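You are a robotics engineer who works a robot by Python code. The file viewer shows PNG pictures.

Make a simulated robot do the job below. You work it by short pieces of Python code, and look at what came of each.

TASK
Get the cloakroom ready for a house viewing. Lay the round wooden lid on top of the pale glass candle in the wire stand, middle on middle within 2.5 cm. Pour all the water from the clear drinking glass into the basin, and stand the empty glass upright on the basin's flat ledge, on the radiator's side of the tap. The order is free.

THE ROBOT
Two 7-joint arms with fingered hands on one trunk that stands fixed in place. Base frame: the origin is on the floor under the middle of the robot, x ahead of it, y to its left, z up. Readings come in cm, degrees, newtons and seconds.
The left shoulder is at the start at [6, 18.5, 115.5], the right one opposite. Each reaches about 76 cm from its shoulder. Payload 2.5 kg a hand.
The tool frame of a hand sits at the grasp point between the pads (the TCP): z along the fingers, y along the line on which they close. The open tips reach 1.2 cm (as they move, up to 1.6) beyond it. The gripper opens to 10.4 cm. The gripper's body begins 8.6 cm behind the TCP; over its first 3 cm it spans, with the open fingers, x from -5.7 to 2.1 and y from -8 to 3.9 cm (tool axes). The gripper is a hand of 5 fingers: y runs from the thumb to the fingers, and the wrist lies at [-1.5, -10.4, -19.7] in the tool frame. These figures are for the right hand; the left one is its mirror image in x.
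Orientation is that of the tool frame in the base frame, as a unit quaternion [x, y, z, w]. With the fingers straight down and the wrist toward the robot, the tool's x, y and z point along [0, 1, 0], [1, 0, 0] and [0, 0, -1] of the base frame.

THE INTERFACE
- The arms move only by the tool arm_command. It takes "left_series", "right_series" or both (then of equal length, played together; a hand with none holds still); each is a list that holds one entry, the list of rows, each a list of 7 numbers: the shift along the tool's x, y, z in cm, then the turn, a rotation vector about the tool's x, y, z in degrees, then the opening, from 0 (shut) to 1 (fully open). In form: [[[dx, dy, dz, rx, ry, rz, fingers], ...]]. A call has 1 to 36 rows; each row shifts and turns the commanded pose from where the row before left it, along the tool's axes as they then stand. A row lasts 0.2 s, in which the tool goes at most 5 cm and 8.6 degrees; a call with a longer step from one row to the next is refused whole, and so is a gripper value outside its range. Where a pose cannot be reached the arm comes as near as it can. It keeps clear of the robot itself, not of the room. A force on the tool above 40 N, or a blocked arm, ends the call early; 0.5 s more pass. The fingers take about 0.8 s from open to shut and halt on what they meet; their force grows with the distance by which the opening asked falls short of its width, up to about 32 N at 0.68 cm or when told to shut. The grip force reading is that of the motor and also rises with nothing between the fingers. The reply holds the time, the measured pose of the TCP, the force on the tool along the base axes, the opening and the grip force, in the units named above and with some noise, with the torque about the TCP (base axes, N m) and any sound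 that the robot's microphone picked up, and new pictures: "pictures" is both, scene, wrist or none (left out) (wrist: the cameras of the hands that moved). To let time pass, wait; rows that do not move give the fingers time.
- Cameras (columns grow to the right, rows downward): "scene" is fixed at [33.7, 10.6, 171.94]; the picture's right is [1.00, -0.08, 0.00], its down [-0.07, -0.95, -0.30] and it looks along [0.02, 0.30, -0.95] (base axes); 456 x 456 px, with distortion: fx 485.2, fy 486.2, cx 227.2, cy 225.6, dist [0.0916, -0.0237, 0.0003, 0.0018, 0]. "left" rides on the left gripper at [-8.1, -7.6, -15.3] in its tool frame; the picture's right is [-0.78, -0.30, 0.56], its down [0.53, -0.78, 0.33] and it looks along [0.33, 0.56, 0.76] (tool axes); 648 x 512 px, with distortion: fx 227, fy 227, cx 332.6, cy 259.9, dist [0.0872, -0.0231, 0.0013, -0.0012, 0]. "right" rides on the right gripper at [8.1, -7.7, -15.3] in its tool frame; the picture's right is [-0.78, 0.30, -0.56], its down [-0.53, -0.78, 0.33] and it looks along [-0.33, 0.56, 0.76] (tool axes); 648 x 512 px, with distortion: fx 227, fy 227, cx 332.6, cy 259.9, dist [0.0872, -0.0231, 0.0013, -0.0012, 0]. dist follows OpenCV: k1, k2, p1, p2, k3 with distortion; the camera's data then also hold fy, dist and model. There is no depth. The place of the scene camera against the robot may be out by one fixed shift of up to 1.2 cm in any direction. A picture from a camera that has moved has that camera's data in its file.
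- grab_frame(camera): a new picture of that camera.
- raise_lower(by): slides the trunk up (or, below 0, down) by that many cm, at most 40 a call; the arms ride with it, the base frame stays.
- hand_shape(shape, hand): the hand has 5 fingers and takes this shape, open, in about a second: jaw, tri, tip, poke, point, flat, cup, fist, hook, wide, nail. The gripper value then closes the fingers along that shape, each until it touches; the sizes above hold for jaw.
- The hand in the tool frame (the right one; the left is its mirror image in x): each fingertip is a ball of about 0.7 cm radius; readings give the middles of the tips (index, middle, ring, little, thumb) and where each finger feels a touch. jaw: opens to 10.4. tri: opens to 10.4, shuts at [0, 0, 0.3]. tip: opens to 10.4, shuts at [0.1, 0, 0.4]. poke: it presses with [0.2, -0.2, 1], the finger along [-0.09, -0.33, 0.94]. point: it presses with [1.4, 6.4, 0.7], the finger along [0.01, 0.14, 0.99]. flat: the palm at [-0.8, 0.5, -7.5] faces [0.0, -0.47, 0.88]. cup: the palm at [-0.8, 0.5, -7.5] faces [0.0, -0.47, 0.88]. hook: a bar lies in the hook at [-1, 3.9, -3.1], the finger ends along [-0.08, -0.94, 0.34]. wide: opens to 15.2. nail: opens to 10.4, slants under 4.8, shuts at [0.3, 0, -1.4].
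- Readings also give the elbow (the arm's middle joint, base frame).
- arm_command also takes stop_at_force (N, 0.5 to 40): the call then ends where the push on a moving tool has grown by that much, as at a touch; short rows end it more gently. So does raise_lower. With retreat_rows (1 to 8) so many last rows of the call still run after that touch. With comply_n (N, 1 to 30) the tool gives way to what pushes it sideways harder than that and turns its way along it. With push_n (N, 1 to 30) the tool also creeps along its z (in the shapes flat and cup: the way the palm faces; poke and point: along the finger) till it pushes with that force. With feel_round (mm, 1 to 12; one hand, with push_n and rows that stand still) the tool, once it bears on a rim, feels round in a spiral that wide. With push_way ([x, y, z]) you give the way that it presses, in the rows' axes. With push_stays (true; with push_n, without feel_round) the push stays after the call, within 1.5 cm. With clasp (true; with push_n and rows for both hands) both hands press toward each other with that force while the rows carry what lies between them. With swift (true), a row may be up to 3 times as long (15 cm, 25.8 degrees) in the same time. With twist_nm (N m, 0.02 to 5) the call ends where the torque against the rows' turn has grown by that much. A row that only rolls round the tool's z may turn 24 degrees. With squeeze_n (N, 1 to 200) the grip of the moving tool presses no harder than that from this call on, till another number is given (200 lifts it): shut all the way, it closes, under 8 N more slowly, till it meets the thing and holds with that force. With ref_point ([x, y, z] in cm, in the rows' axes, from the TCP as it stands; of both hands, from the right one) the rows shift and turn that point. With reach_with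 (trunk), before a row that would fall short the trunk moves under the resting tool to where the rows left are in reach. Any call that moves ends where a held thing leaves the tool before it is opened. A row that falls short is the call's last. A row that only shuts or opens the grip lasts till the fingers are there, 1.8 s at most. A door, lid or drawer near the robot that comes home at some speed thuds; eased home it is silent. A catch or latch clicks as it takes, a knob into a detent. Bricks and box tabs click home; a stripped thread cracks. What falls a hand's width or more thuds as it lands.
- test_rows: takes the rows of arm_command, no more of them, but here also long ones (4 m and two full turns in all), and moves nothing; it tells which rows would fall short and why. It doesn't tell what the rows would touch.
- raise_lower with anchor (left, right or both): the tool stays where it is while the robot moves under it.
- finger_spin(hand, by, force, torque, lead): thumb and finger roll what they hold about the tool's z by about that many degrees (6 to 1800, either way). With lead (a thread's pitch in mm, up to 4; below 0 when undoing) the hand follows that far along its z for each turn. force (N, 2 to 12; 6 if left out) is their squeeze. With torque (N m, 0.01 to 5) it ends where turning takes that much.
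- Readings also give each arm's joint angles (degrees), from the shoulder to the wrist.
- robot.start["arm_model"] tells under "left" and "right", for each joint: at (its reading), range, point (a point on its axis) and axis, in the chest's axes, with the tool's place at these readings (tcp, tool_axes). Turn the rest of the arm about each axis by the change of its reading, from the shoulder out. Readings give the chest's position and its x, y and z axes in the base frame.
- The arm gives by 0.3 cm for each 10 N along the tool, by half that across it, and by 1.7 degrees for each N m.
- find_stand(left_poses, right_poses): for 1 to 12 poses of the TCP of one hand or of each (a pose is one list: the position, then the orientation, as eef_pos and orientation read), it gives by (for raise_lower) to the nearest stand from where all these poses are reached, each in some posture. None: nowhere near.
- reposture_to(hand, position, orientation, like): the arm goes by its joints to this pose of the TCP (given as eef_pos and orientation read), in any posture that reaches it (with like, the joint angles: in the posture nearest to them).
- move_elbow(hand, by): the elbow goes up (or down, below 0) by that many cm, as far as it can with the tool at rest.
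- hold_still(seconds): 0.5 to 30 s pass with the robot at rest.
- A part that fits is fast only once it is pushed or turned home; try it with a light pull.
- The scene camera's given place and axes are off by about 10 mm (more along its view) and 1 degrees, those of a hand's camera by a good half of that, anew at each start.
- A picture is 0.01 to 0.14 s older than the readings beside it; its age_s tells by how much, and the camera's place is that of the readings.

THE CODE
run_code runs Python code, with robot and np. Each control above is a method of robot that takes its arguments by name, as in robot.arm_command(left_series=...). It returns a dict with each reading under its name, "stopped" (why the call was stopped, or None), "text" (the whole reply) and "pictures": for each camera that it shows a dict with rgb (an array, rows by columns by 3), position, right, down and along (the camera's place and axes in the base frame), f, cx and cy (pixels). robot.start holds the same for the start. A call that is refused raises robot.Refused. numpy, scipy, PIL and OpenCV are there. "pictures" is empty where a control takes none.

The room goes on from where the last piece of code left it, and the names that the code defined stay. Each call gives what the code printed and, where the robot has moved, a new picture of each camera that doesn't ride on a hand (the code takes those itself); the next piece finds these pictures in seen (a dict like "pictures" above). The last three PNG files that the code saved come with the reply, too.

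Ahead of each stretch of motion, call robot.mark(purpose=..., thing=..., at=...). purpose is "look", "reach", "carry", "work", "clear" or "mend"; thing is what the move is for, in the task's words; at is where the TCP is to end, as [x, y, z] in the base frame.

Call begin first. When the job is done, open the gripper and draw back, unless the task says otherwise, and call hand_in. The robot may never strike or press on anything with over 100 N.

Request:
begin()

```text
The code runs in /workdir/runs/start0.
clock: 0.0
left_eef_pos: [26.61, 40.04, 114.62]
left_orientation: [0.707, 0.707, 0.0, 0.0]
left_force: [-0.6, -0.2, -0.3]
left_torque: [0.02, -0.01, 0.01]
left_gripper_width: 10.39
left_grip_force: 0.1
left_shape: jaw
left_fingertips: [[-0.56, 5.77, 0.34], [1.13, 5.88, 0.43], [2.85, 6.07, 0.04], [4.26, 5.61, -1.96], [0.06, -5.93, 0.19]]
left_joint angles: [-30.1, 76.6, 91.5, 115.6, 95.8, -113.8, 13.4]
left_elbow: [3.65, 45.14, 111.75]
right_eef_pos: [46.92, 3.7, 113.85]
right_orientation: [0.707, 0.707, 0.0, 0.0]
right_force: [-0.1, -0.2, 0.1]
right_torque: [-0.03, 0.02, 0.05]
right_gripper_width: 10.38
right_grip_force: 0.1
right_shape: jaw
right_fingertips: [[0.56, 5.84, 0.32], [-1.1, 5.86, 0.42], [-2.81, 5.87, 0.0], [-4.23, 5.72, -1.84], [-0.02, -5.88, 0.21]]
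right_joint angles: [109.7, 11.3, -75.7, 87.6, -107.7, 99.6, -107.3]
right_elbow: [31.16, -21.79, 124.81]
trunk travel left (down, up): [-55.0, 39.0]
chest position: [-0.05, -0.09, 115.46]
chest axes: [[1.0, 0.0, 0.0], [0.0, 1.0, 0.0], [0.0, 0.0, 1.0]]
at 0 s; pictures: scene
```

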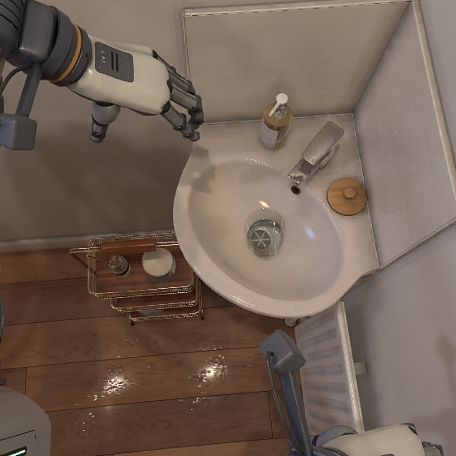

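```python
import numpy as np, cv2, json
from PIL import Image
print(robot.start.keys())
pics={}
for c in ['scene','left','right']:
    r=robot.grab_frame(camera=c)
    p=r['pictures'][c]; pics[c]=p
    print(c,{k:v for k,v in p.items() if k!='rgb'})
    im=Image.fromarray(p['rgb']); s=3 if c=='scene' else 2
    im.resize((im.width*s,im.height*s),Image.LANCZOS).save(f'{c}0.png')
print(robot.start['arm_model'])
print(r['text'])
```

```text
dict_keys(['stopped', 'text', 'clock', 'left_eef_pos', 'left_orientation', 'left_force', 'left_torque', 'left_gripper_width', 'left_grip_force', 'left_shape', 'left_fingertips', 'left_joint angles', 'left_elbow', 'right_eef_pos', 'right_orientation', 'right_force', 'right_torque', 'right_gripper_width', 'right_grip_force', 'right_shape', 'right_fingertips', 'right_joint angles', 'right_elbow', 'trunk travel left (down, up)', 'chest position', 'chest axes', 'pictures', 'arm_model'])
scene {'position': array([ 33.7 ,  10.6 , 171.94]), 'right': array([ 0.9969, -0.0783,  0.    ]), 'down': array([-0.0748, -0.9519, -0.2971]), 'along': array([ 0.0233,  0.2962, -0.9549]), 'f': 485.2, 'cx': 227.2, 'cy': 225.6, 'fy': 486.2, 'dist': array([ 0.0916, -0.0237,  0.0003,  0.0018,  0.    ]), 'model': 'radial', 'age_s': 0.065}
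left {'position': array([ 19.01,  32.08, 130.05]), 'right': array([-0.2979, -0.7763, -0.5557]), 'down': array([-0.7762,  0.5357, -0.3323]), 'along': array([ 0.5556,  0.3323, -0.7622]), 'f': 227.0, 'cx': 332.6, 'cy': 259.9, 'fy': 227.0, 'dist': array([ 0.0872, -0.0231,  0.0013, -0.0012,  0.    ]), 'model': 'radial', 'age_s': 0.041}
right {'position': array([ 39.19,  11.68, 129.14]), 'right': array([ 0.2957, -0.7763,  0.5567]), 'down': array([-0.7768, -0.5345, -0.3329]), 'along': array([ 0.556 , -0.334 , -0.7611]), 'f': 227.0, 'cx': 332.6, 'cy': 259.9, 'fy': 227.0, 'dist': array([ 0.0872, -0.0231,  0.0013, -0.0012,  0.    ]), 'model': 'radial', 'age_s': 0.025}
{'left': {'at': [-30.08, 76.64, 91.54, 115.62, 95.83, -113.76, 13.39], 'range': [[-66.0, 170.0], [-23.0, 147.0], [-147.0, 147.0], [2.0, 144.0], [-164.0, 164.0], [-115.0, 115.0], [-172.0, 172.0]], 'point': [[6.0, 12.62, 0.0], [6.0, 18.5, 0.0], [5.06, 26.38, -1.62], [3.8, 45.23, -3.69], [7.89, 45.42, 3.82], [16.18, 41.66, 18.98], [19.49, 41.66, 14.59]], 'axis': [[0.0, -1.0, 0.0], [0.8653, 0.0, -0.5012], [0.1158, -0.9729, 0.2], [0.8781, 0.0062, -0.4784], [-0.4687, 0.2124, -0.8574], [-0.185, -0.9727, -0.1399], [-0.6018, -0.0004, 0.7987]], 'slides': [False, False, False, False, False, False, False], 'tcp': [26.62, 40.17, -0.74], 'tool_axes': [[0.0, 1.0, 0.0005], [1.0, 0.0, 0.0], [0.0, 0.0005, -1.0]]}, 'right': {'at': [109.65, 11.3, -75.69, 87.63, -107.69, 99.62, -107.31], 'range': [[-66.0, 170.0], [-23.0, 147.0], [-147.0, 147.0], [2.0, 144.0], [-164.0, 164.0], [-115.0, 115.0], [-172.0, 172.0]], 'point': [[6.0, -12.62, 0.0], [6.0, -18.5, 0.0], [13.48, -20.09, 2.67], [31.13, -21.89, 9.5], [34.08, -14.53, 12.71], [36.45, 2.11, 18.19], [39.76, 2.11, 13.8]], 'axis': [[0.0, -1.0, 0.0], [0.3363, 0.0, -0.9418], [0.9235, -0.196, 0.3298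], [-0.3715, -0.2424, 0.8962], [0.1339, 0.9412, 0.31], [-0.7624, 0.2977, -0.5745], [0.6018, 0.0, -0.7986]], 'slides': [False, False, False, False, False, False, False], 'tcp': [46.89, 3.61, -1.53], 'tool_axes': [[0.0002, 1.0, 0.0001], [1.0, -0.0002, 0.0], [0.0, 0.0001, -1.0]]}}
taken
at 0 s; pictures: scene0.png, left0.png, right0.png
```

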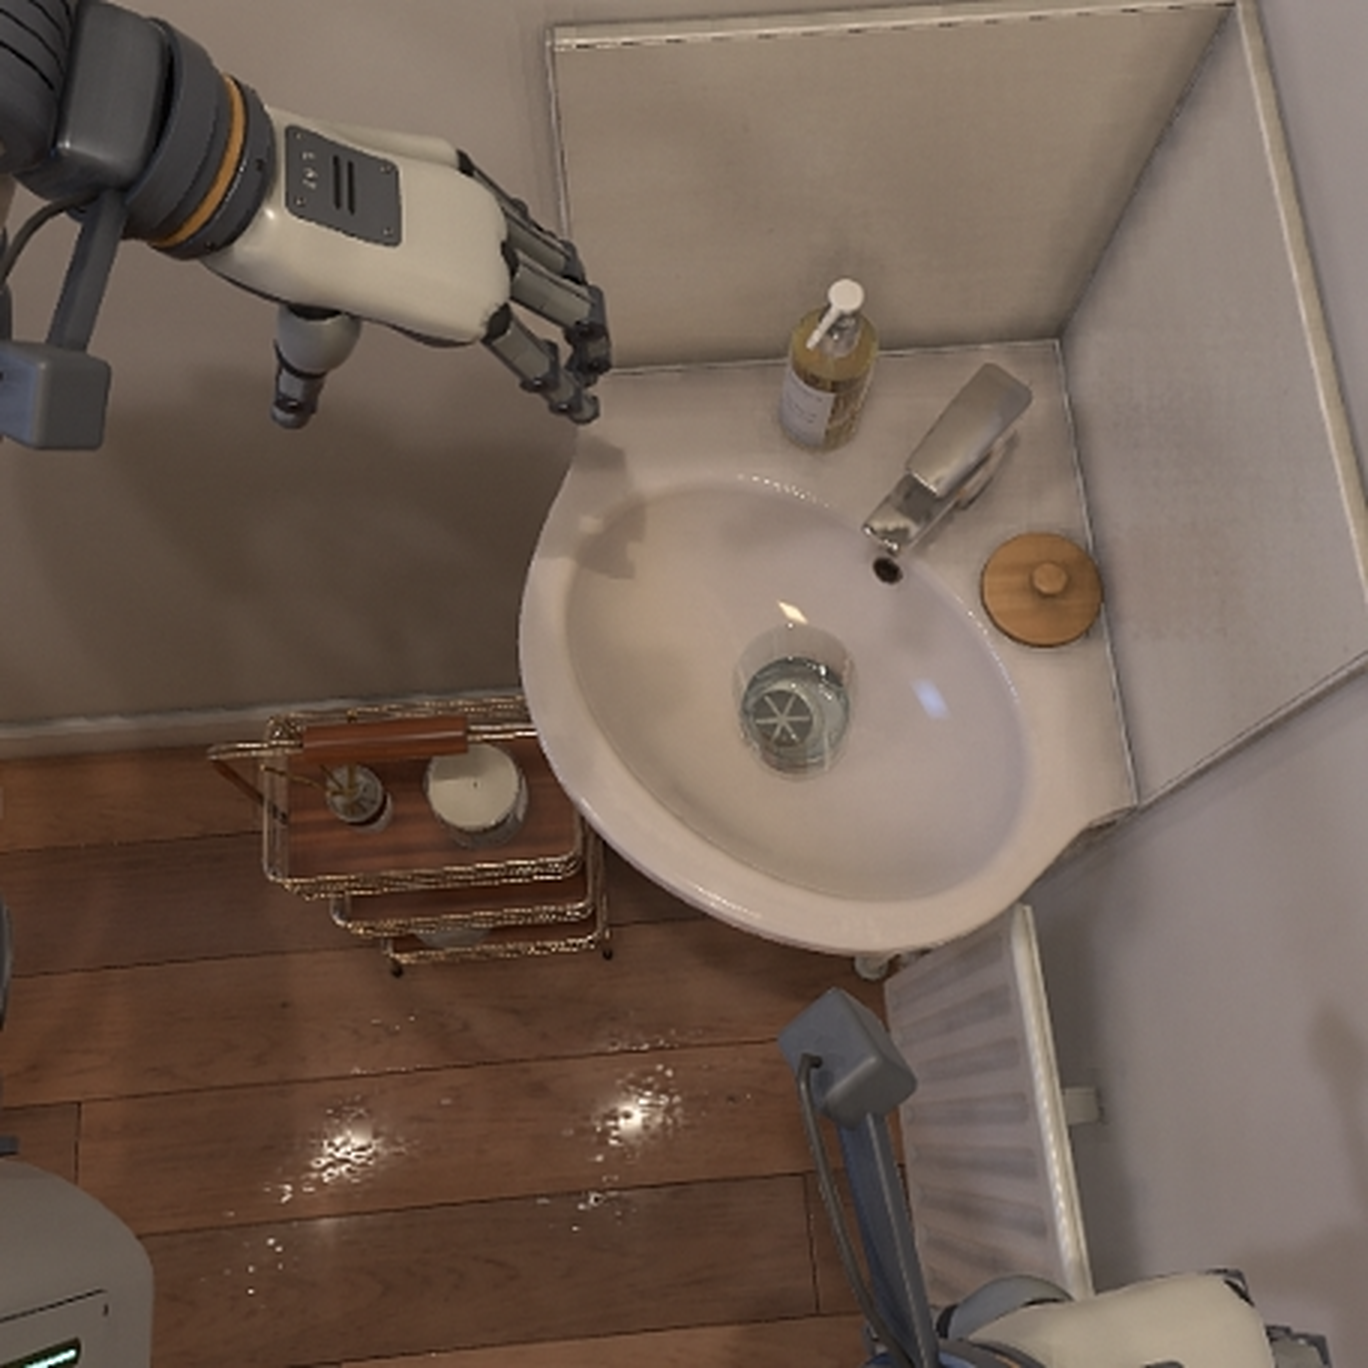

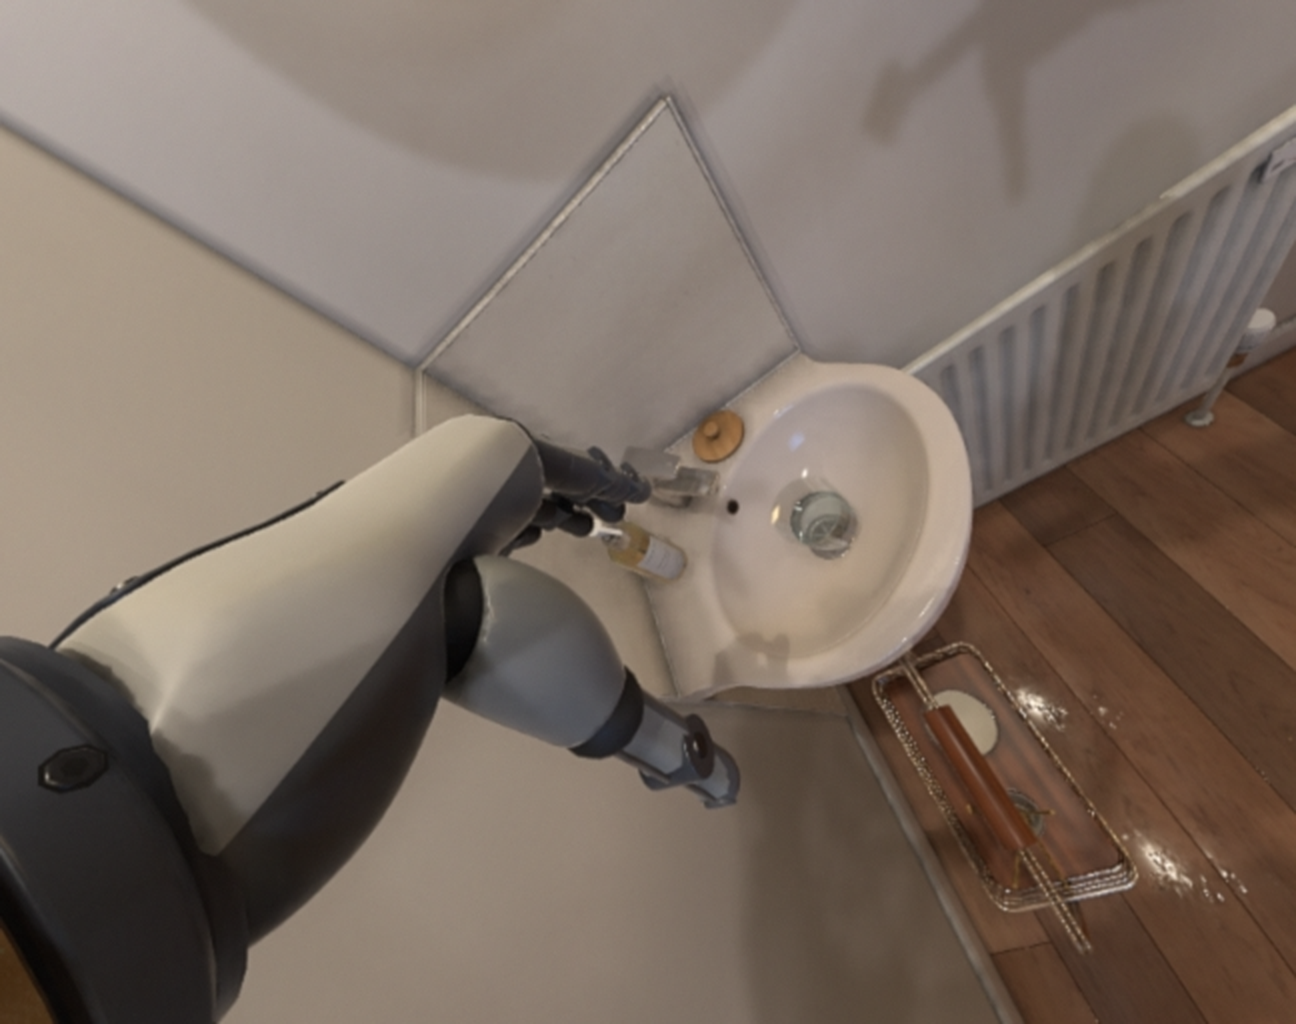

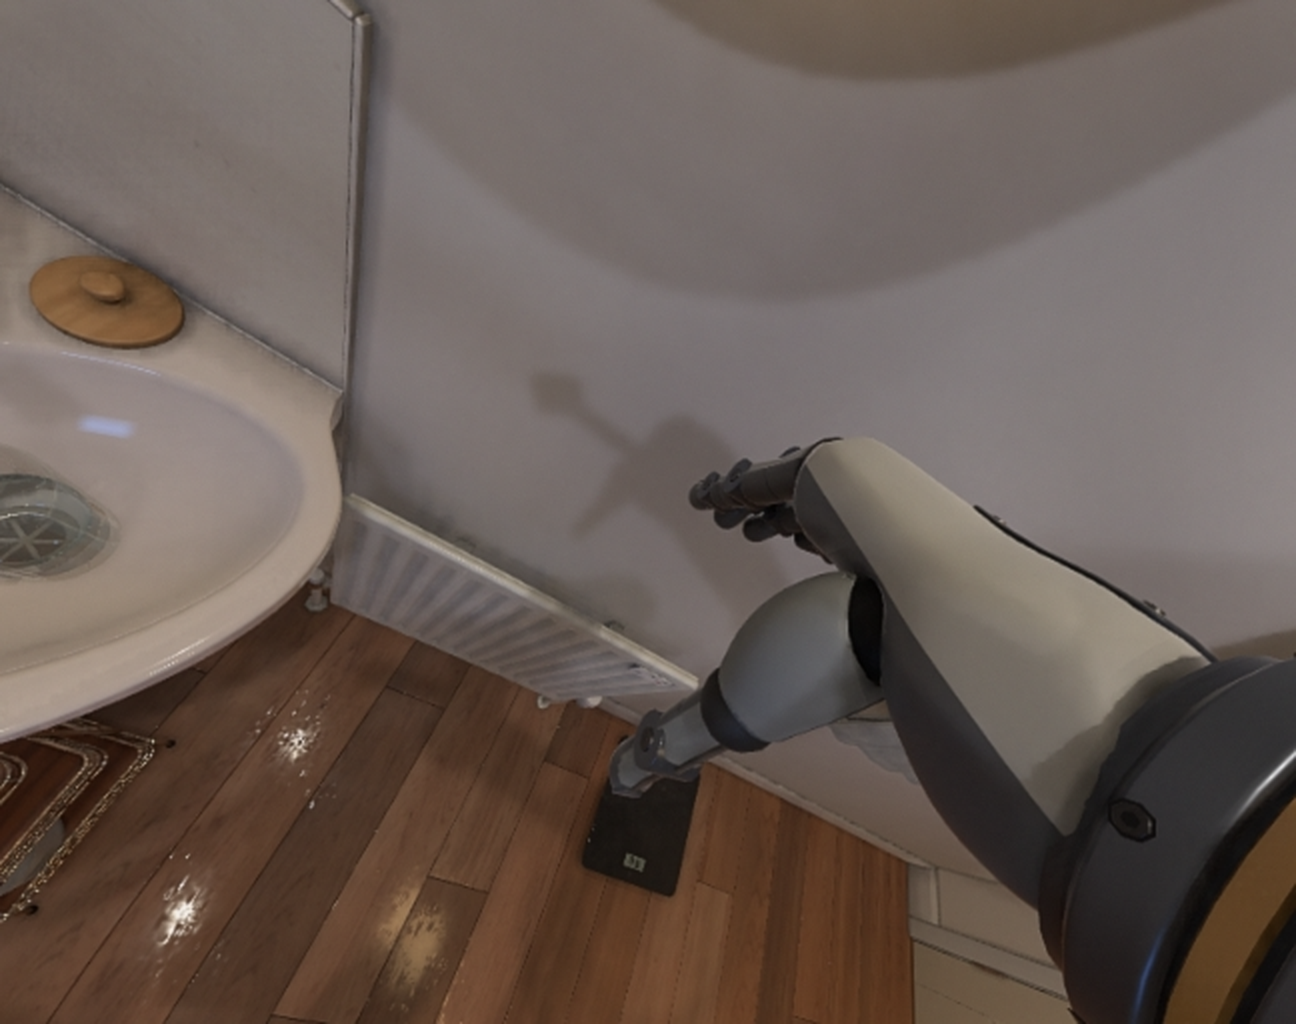

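```python
from scipy.spatial.transform import Rotation as Rot
from PIL import ImageDraw
def avg(c,n=6):
    fr=[robot.grab_frame(camera=c)['pictures'][c] for i in range(n)]
    p=dict(fr[-1]); p['rgb']=np.clip(np.mean([f['rgb'].astype(float) for f in fr],0),0,255).astype(np.uint8)
    for k in ['position','right','down','along']: p[k]=np.mean([f[k] for f in fr],0)
    return p
def K(p): return np.array([[p['f'],0,p['cx']],[0,p['fy'],p['cy']],[0,0,1.]])
def Rm(p): return np.array([p['right'],p['down'],p['along']])
def ray(p,uv):
    n=cv2.undistortPointsIter(np.array([[uv]],float),K(p),np.array(p['dist']),None,None,(3,50,1e-9))[0,0]
    d=Rm(p).T@np.array([n[0],n[1],1]); return np.array(p['position']),d/np.linalg.norm(d)
def proj(p,X):
    X=np.atleast_2d(X).astype(float); c=(X-p['position'])@Rm(p).T
    return cv2.projectPoints(c,np.zeros(3),np.zeros(3),K(p),np.array(p['dist']))[0][:,0]
def onz(p,uv,z):
    o,d=ray(p,uv); return o+d*(z-o[2])/d[2]
def tri(*obs):
    A=np.zeros((3,3));b=np.zeros(3);rs=[ray(*o) for o in obs]
    for o,d in rs:
        M=np.eye(3)-np.outer(d,d);A+=M;b+=M@o
    X=np.linalg.solve(A,b)
    return X.round(2),[round(float(np.linalg.norm(np.cross(X-o,d))),2) for o,d in rs]
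def crop(p,box,s,name,grid=10,pts=None,gain=1.0):
    x0,y0,x1,y1=box
    a=p['rgb'][y0:y1,x0:x1].astype(float)*gain
    im=Image.fromarray(np.clip(a,0,255).astype(np.uint8)).resize(((x1-x0)*s,(y1-y0)*s),Image.BICUBIC)
    d=ImageDraw.Draw(im)
    if grid:
        for x in range((x0//grid+1)*grid,x1,grid):
            X=(x-x0+.5)*s; d.line([X,0,X,8],fill='yellow'); d.text((X-8,9),str(x),fill='yellow')
            for y in range((y0//grid+1)*grid,y1,grid):
                Y=(y-y0+.5)*s; d.ellipse([X-1,Y-1,X+1,Y+1],fill='cyan')
        for y in range((y0//grid+1)*grid,y1,grid):
            Y=(y-y0+.5)*s; d.line([0,Y,8,Y],fill='yellow'); d.text((10,Y-5),str(y),fill='yellow')
    if pts is not None:
        for u,v in pts:
            X=(u-x0+.5)*s;Y=(v-y0+.5)*s; d.ellipse([X-1.5,Y-1.5,X+1.5,Y+1.5],fill='red')
    im.save(name)
P0={c:avg(c) for c in ['scene','left','right']}
crop(P0['scene'],(230,130,390,290),8,'a.png',gain=1.3)
crop(P0['left'],(300,170,460,300),8,'b.png',gain=1.3)
crop(P0['right'],(0,110,180,310),7,'c.png',gain=1.4)
```

```text
at 0 s; pictures: a.png, b.png, c.png
```

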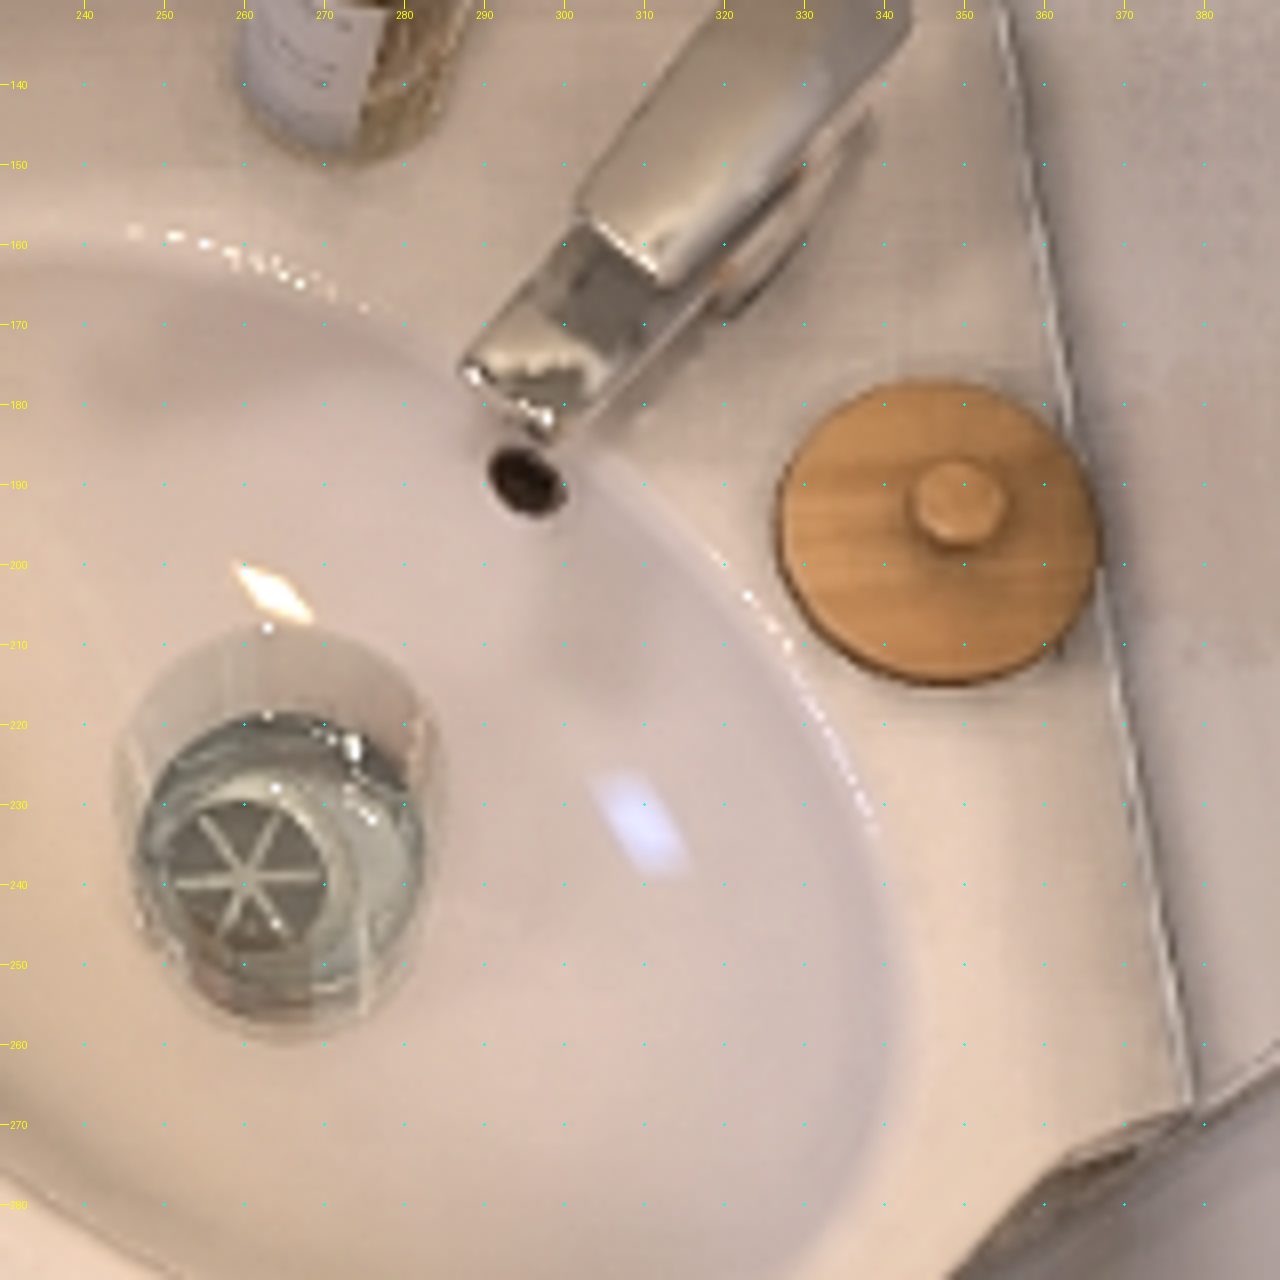

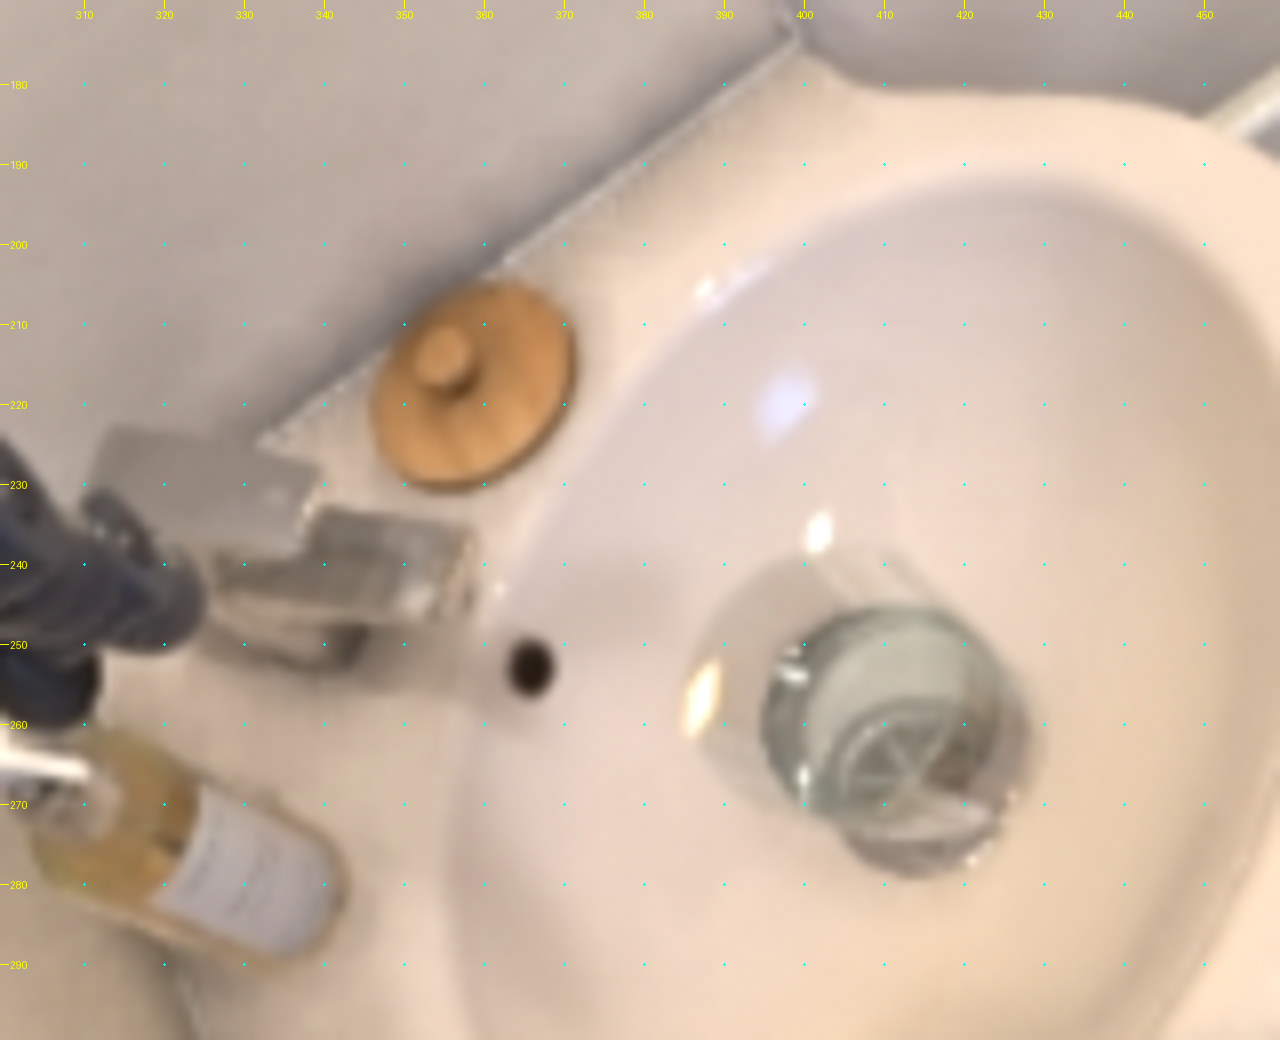

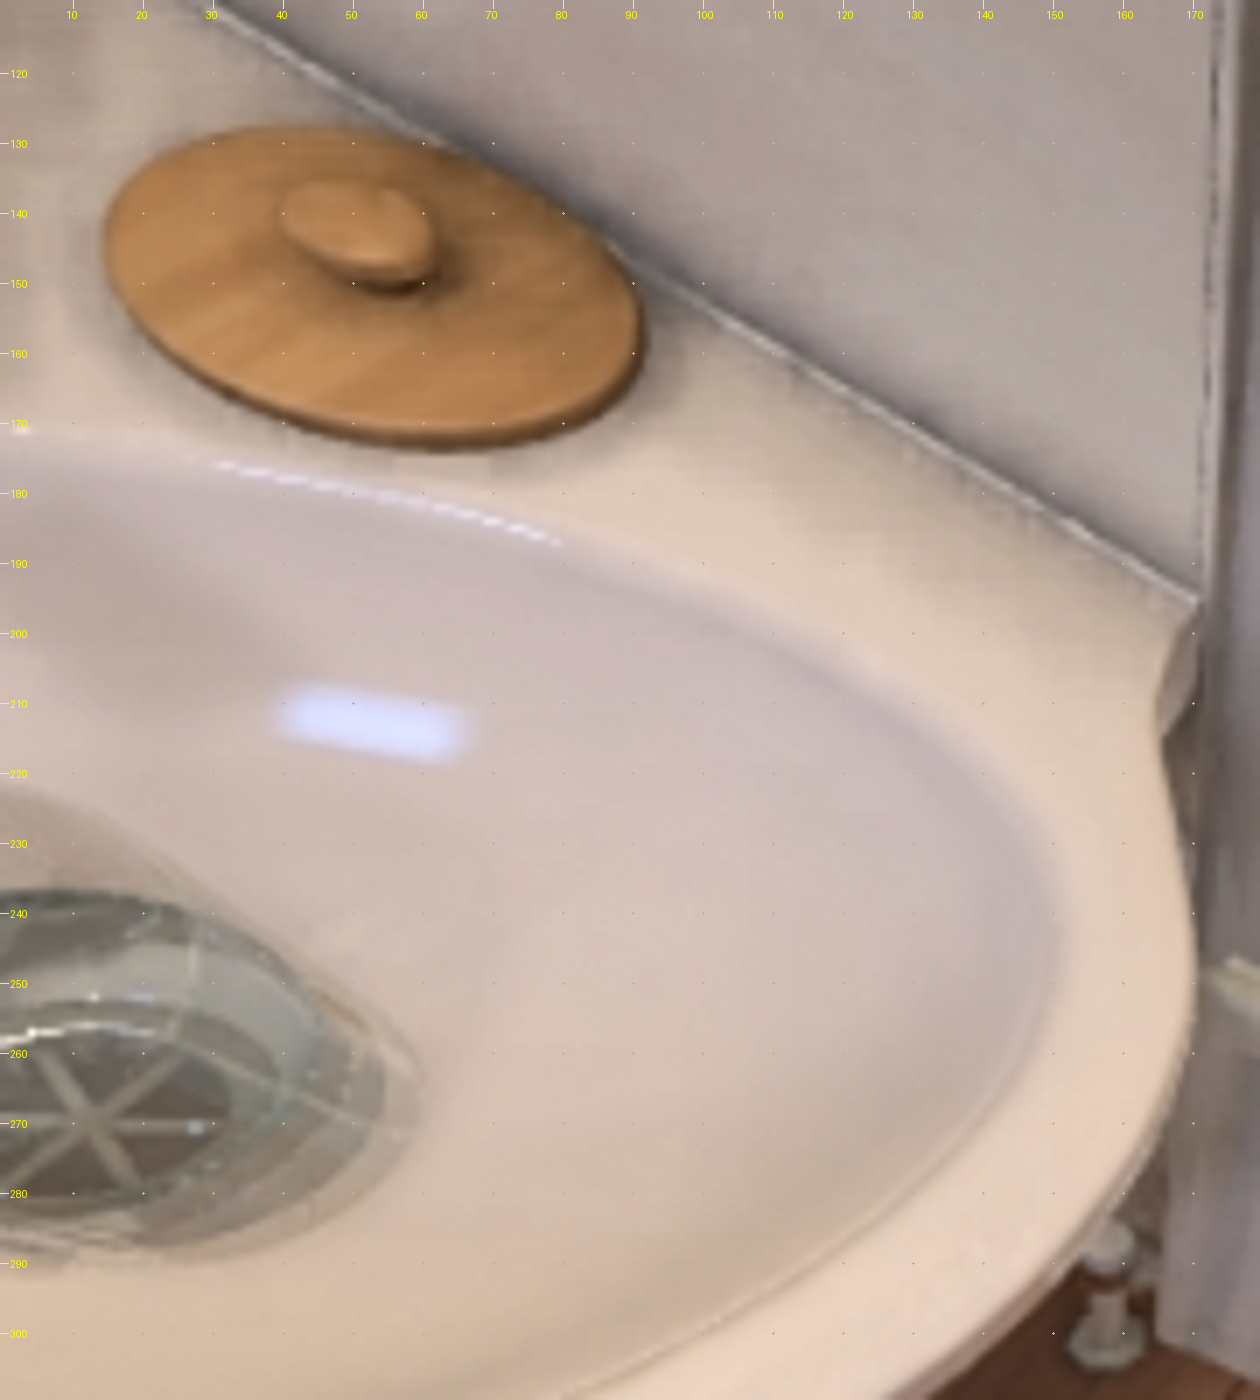

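```python
S,L,Rr=P0['scene'],P0['left'],P0['right']
F={'knobtop':[(349.4,192.2),(355,214),(50.5,141.5)],
'drain':[(260.3,239.3),(411.5,264.5),(12.8,270.2)],
'overflow':[(295.3,189.7),(365.8,253),None],
'ledge_end':[(378.7,267.7),(399,174.5),(170.5,195.5)],
'lidc':[(346.8,195.7),(358.5,217.3),(54,149.3)],
'spoutR':[(299,184),(358,235.5),None],
'spoutL':[(287.3,175.5),(356,246.5),None],
'leverR':[(312.5,164.5),(339.5,228),None],
'leverL':[(301.7,156),(336.5,239),None],
'splashtopcorner':[(414,0),(209.5,185),None],
'splashtopR':[None,(334,48),(181,9.5)],
}
for k,v in F.items():
    obs=[(p,uv) for p,uv in zip([S,L,Rr],v) if uv]
    print(k,tri(*obs), tri(*obs[1:]) if len(obs)==3 else '')
crop(S,(60,215,220,335),8,'a.png',gain=1.6)
crop(L,(420,310,580,485),7,'b.png',gain=1.6)
crop(Rr,(0,330,120,480),8,'c.png',gain=1.6)
```

```text
knobtop (array([59.89, 41.32, 85.14]), [1.06, 0.38, 0.72]) (array([60.56, 41.09, 84.44]), [0.02, 0.02])
drain (array([43.73, 36.38, 74.73]), [1.34, 0.44, 1.12]) (array([44.71, 36.34, 73.09]), [0.31, 0.31])
overflow (array([49.61, 44.04, 82.83]), [0.49, 0.49]) 
ledge_end (array([63.24, 27.05, 83.61]), [0.76, 0.25, 0.65]) (array([64.13, 26.81, 82.58]), [0.12, 0.12])
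lidc (array([59.8 , 41.27, 83.47]), [1.05, 0.41, 0.72]) (array([60.49, 41.06, 82.72]), [0.11, 0.11])
spoutR (array([48.83, 41.73, 91.57]), [0.48, 0.48]) 
spoutL (array([46.93, 43.4 , 91.39]), [0.66, 0.66]) 
leverR (array([51.02, 43.9 , 94.59]), [0.5, 0.5]) 
leverL (array([49.45, 45.77, 94.12]), [0.59, 0.59]) 
splashtopcorner (array([ 64.41,  59.58, 113.18]), [0.67, 0.67]) 
splashtopR (array([ 64.34,  26.63, 112.81]), [0.07, 0.07])
at 0 s; pictures: a.png, b.png, c.png
```

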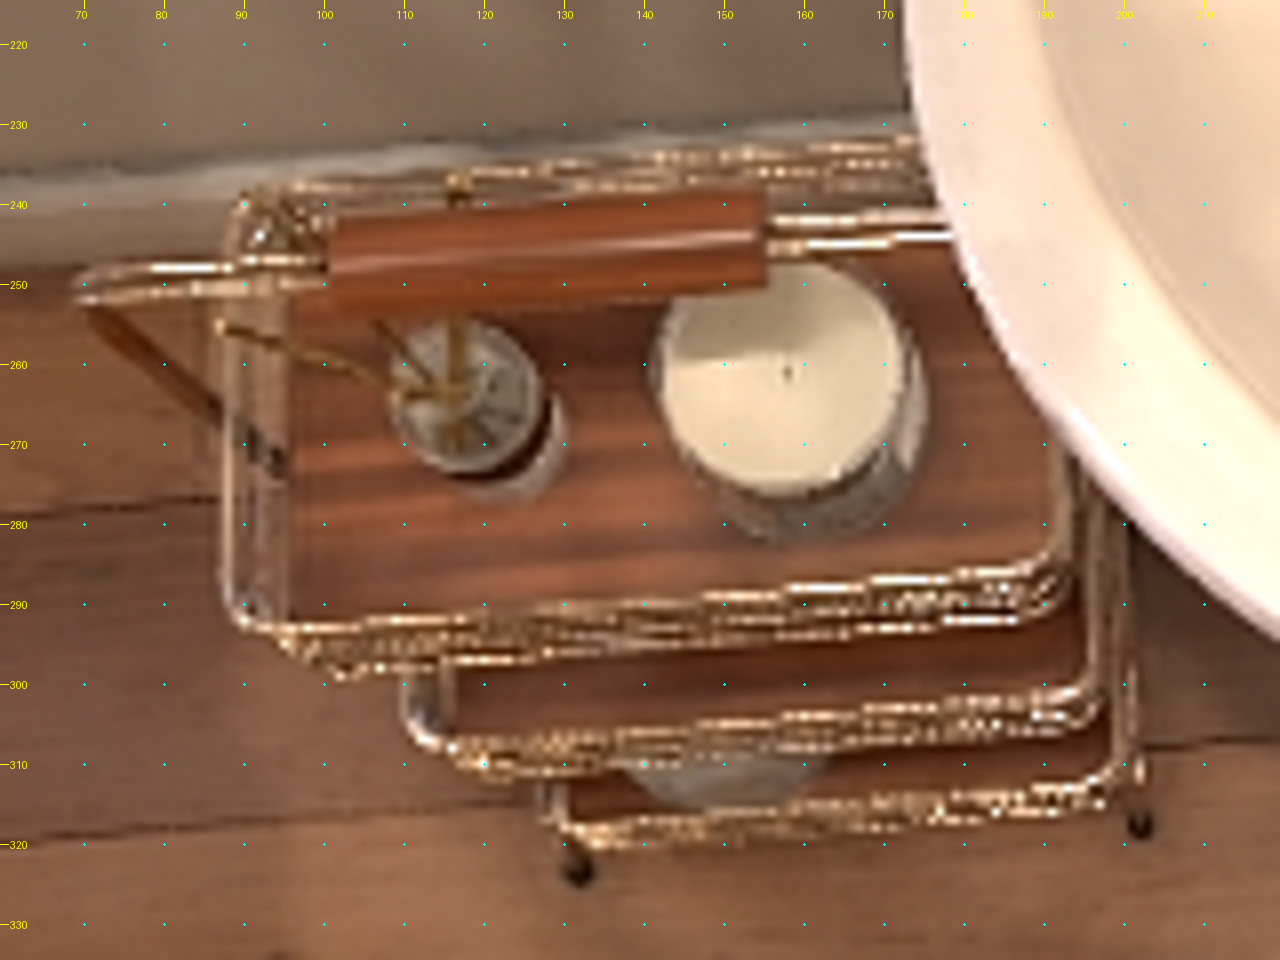

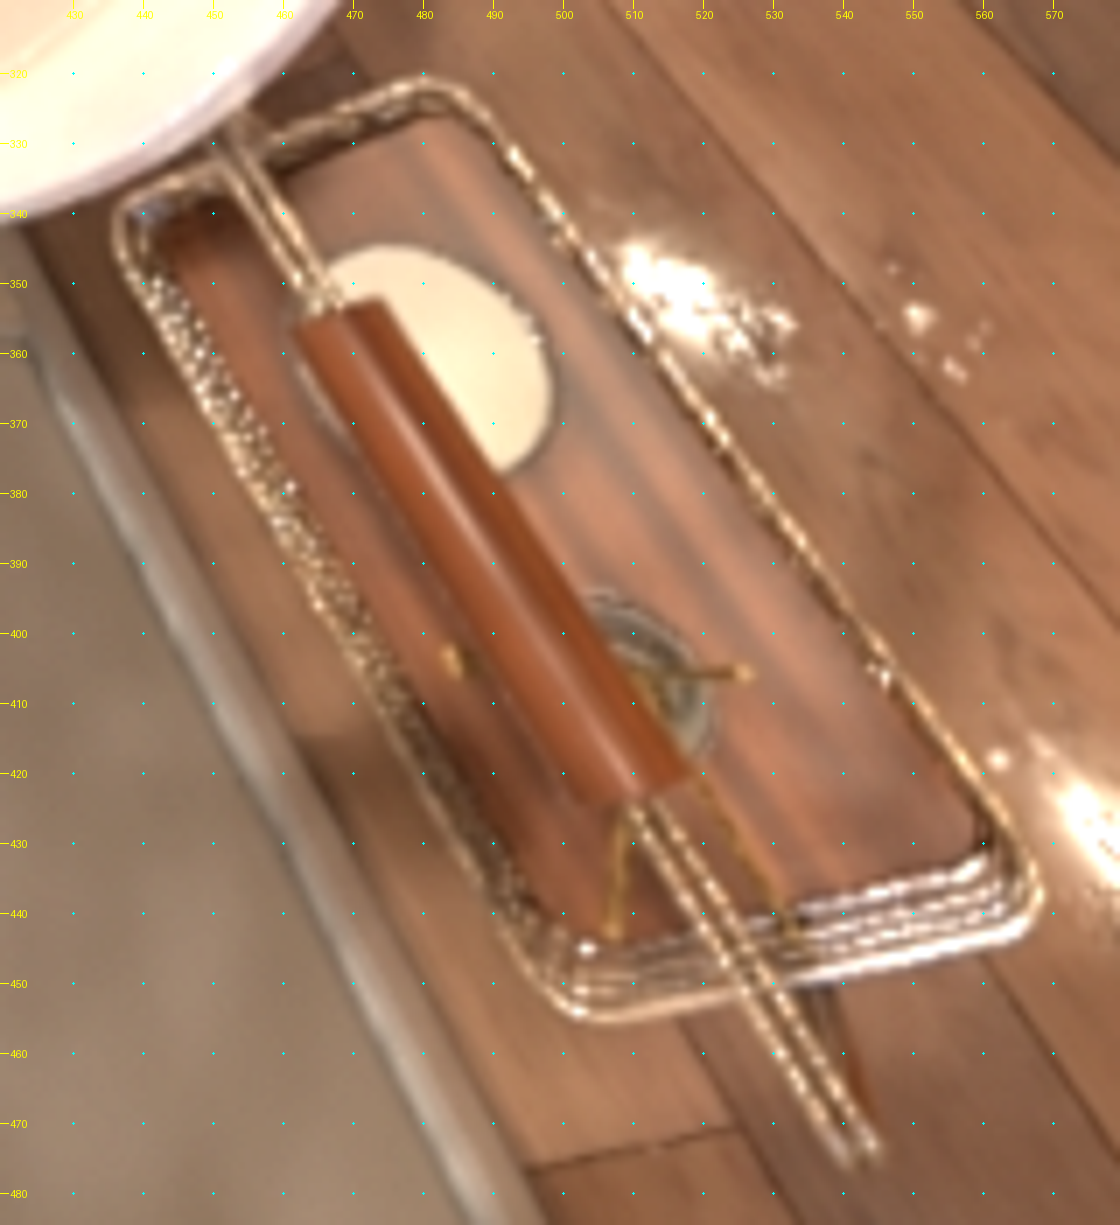

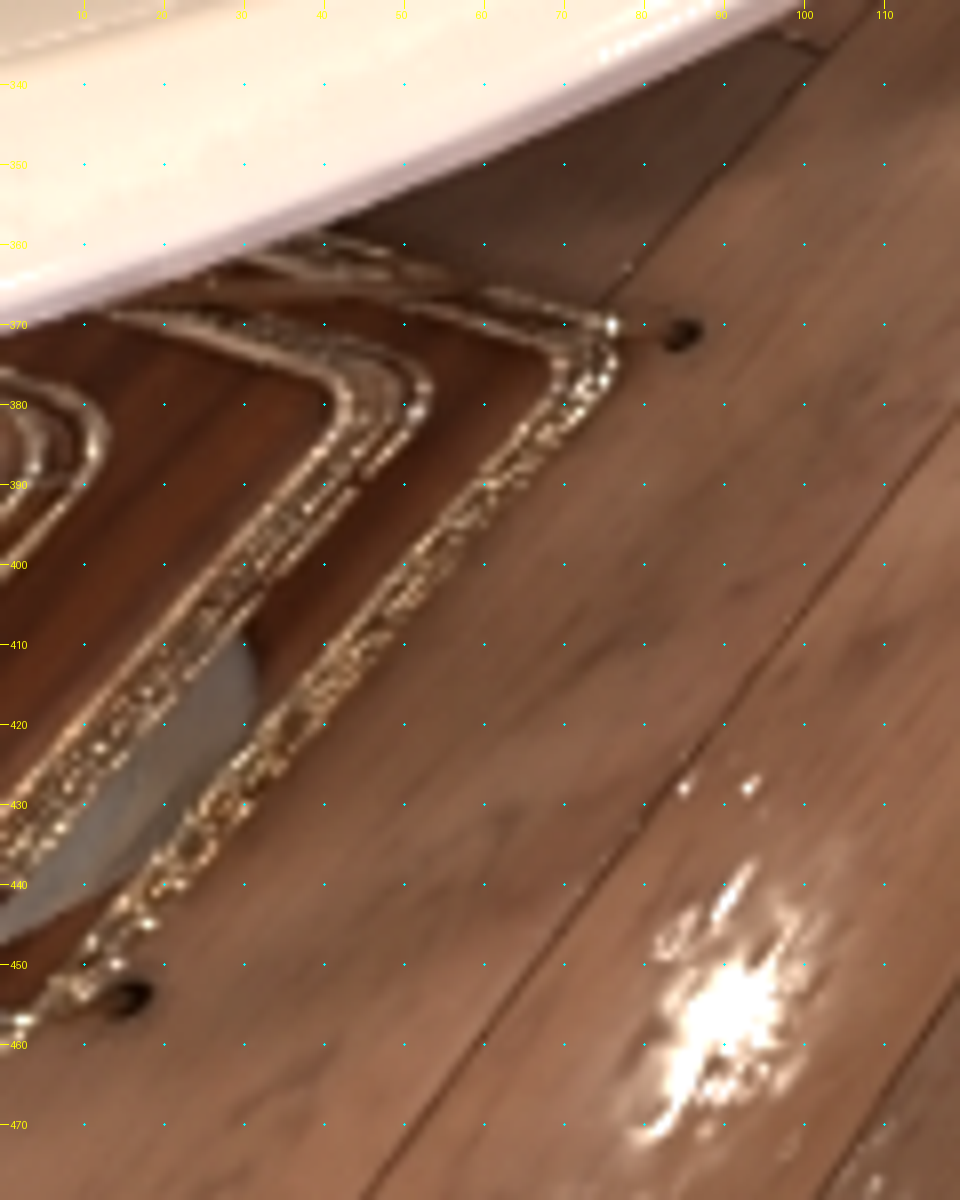

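```python
st=robot.start
def tips_world(r,h):
    R=Rot.from_quat(r[h+'_orientation']); return R.apply(np.array(r[h+'_fingertips']))+np.array(r[h+'_eef_pos'])
tl=tips_world(st,'left'); tr=tips_world(st,'right')
print(proj(S,tl),proj(L,tl),proj(Rr,tr))
crop(S,(80,80,220,160),9,'a.png',pts=proj(S,tl),gain=1.5)
crop(L,(270,200,400,420),6,'b.png',pts=proj(L,tl),gain=1.5)
crop(Rr,(290,200,420,420),6,'c.png',pts=proj(Rr,tr),gain=1.5)
F2={'footA':[(131.8,323.2),None,(15.5,454.2)],
'footB':[(202,317.7),None,(84.8,371.3)],
'hndR':[(155,244.3),(467.5,354),None],
'hndL':[(100.5,248.5),(510,422.5),None],
'hndEnd':[(70,250.5),(542.5,474.5),None],
'reed1':[(87,255.3),(533,443.5),None],
'reed2':[(116.7,237.5),(484,403.5),None],
'candle':[(157.3,261.5),(480.5,362),None],
}
for k,v in F2.items():
    obs=[(p,uv) for p,uv in zip([S,L,Rr],v) if uv]
    print(k,tri(*obs))
```

```text
[[199.8636111  146.95398718]
 [199.93066934 135.53678492]
 [200.38909561 122.23795074]
 [195.30149914 104.80597859]
 [109.41042135 148.20442125]] [[322.60442765 247.73977198]
 [309.88256685 256.65110798]
 [294.27558376 263.08818721]
 [269.93316581 268.03490748]
 [361.88812002 382.92676439]] [[343.8218992  245.6107735 ]
 [355.9874341  255.13176458]
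 [371.35883039 262.82986438]
 [395.10974032 265.7455028 ]
 [304.44593422 379.99354725]]
footA (array([-11.08,  39.82, -71.57]), [0.01, 0.01])
footB (array([  22.27,   45.93, -117.77]), [1.08, 1.08])
hndR (array([21.89, 35.99, 81.85]), [0.13, 0.13])
hndL (array([12.23, 35.88, 82.91]), [0.59, 0.59])
hndEnd (array([ 6.43, 36.11, 81.9 ]), [0.67, 0.67])
reed1 (array([ 9.47, 34.99, 81.8 ]), [0.59, 0.59])
reed2 (array([15.2 , 37.55, 83.57]), [0.39, 0.39])
candle (array([20.58, 35.74, 68.92]), [0.17, 0.17])
at 0 s; pictures: a.png, b.png, c.png
```

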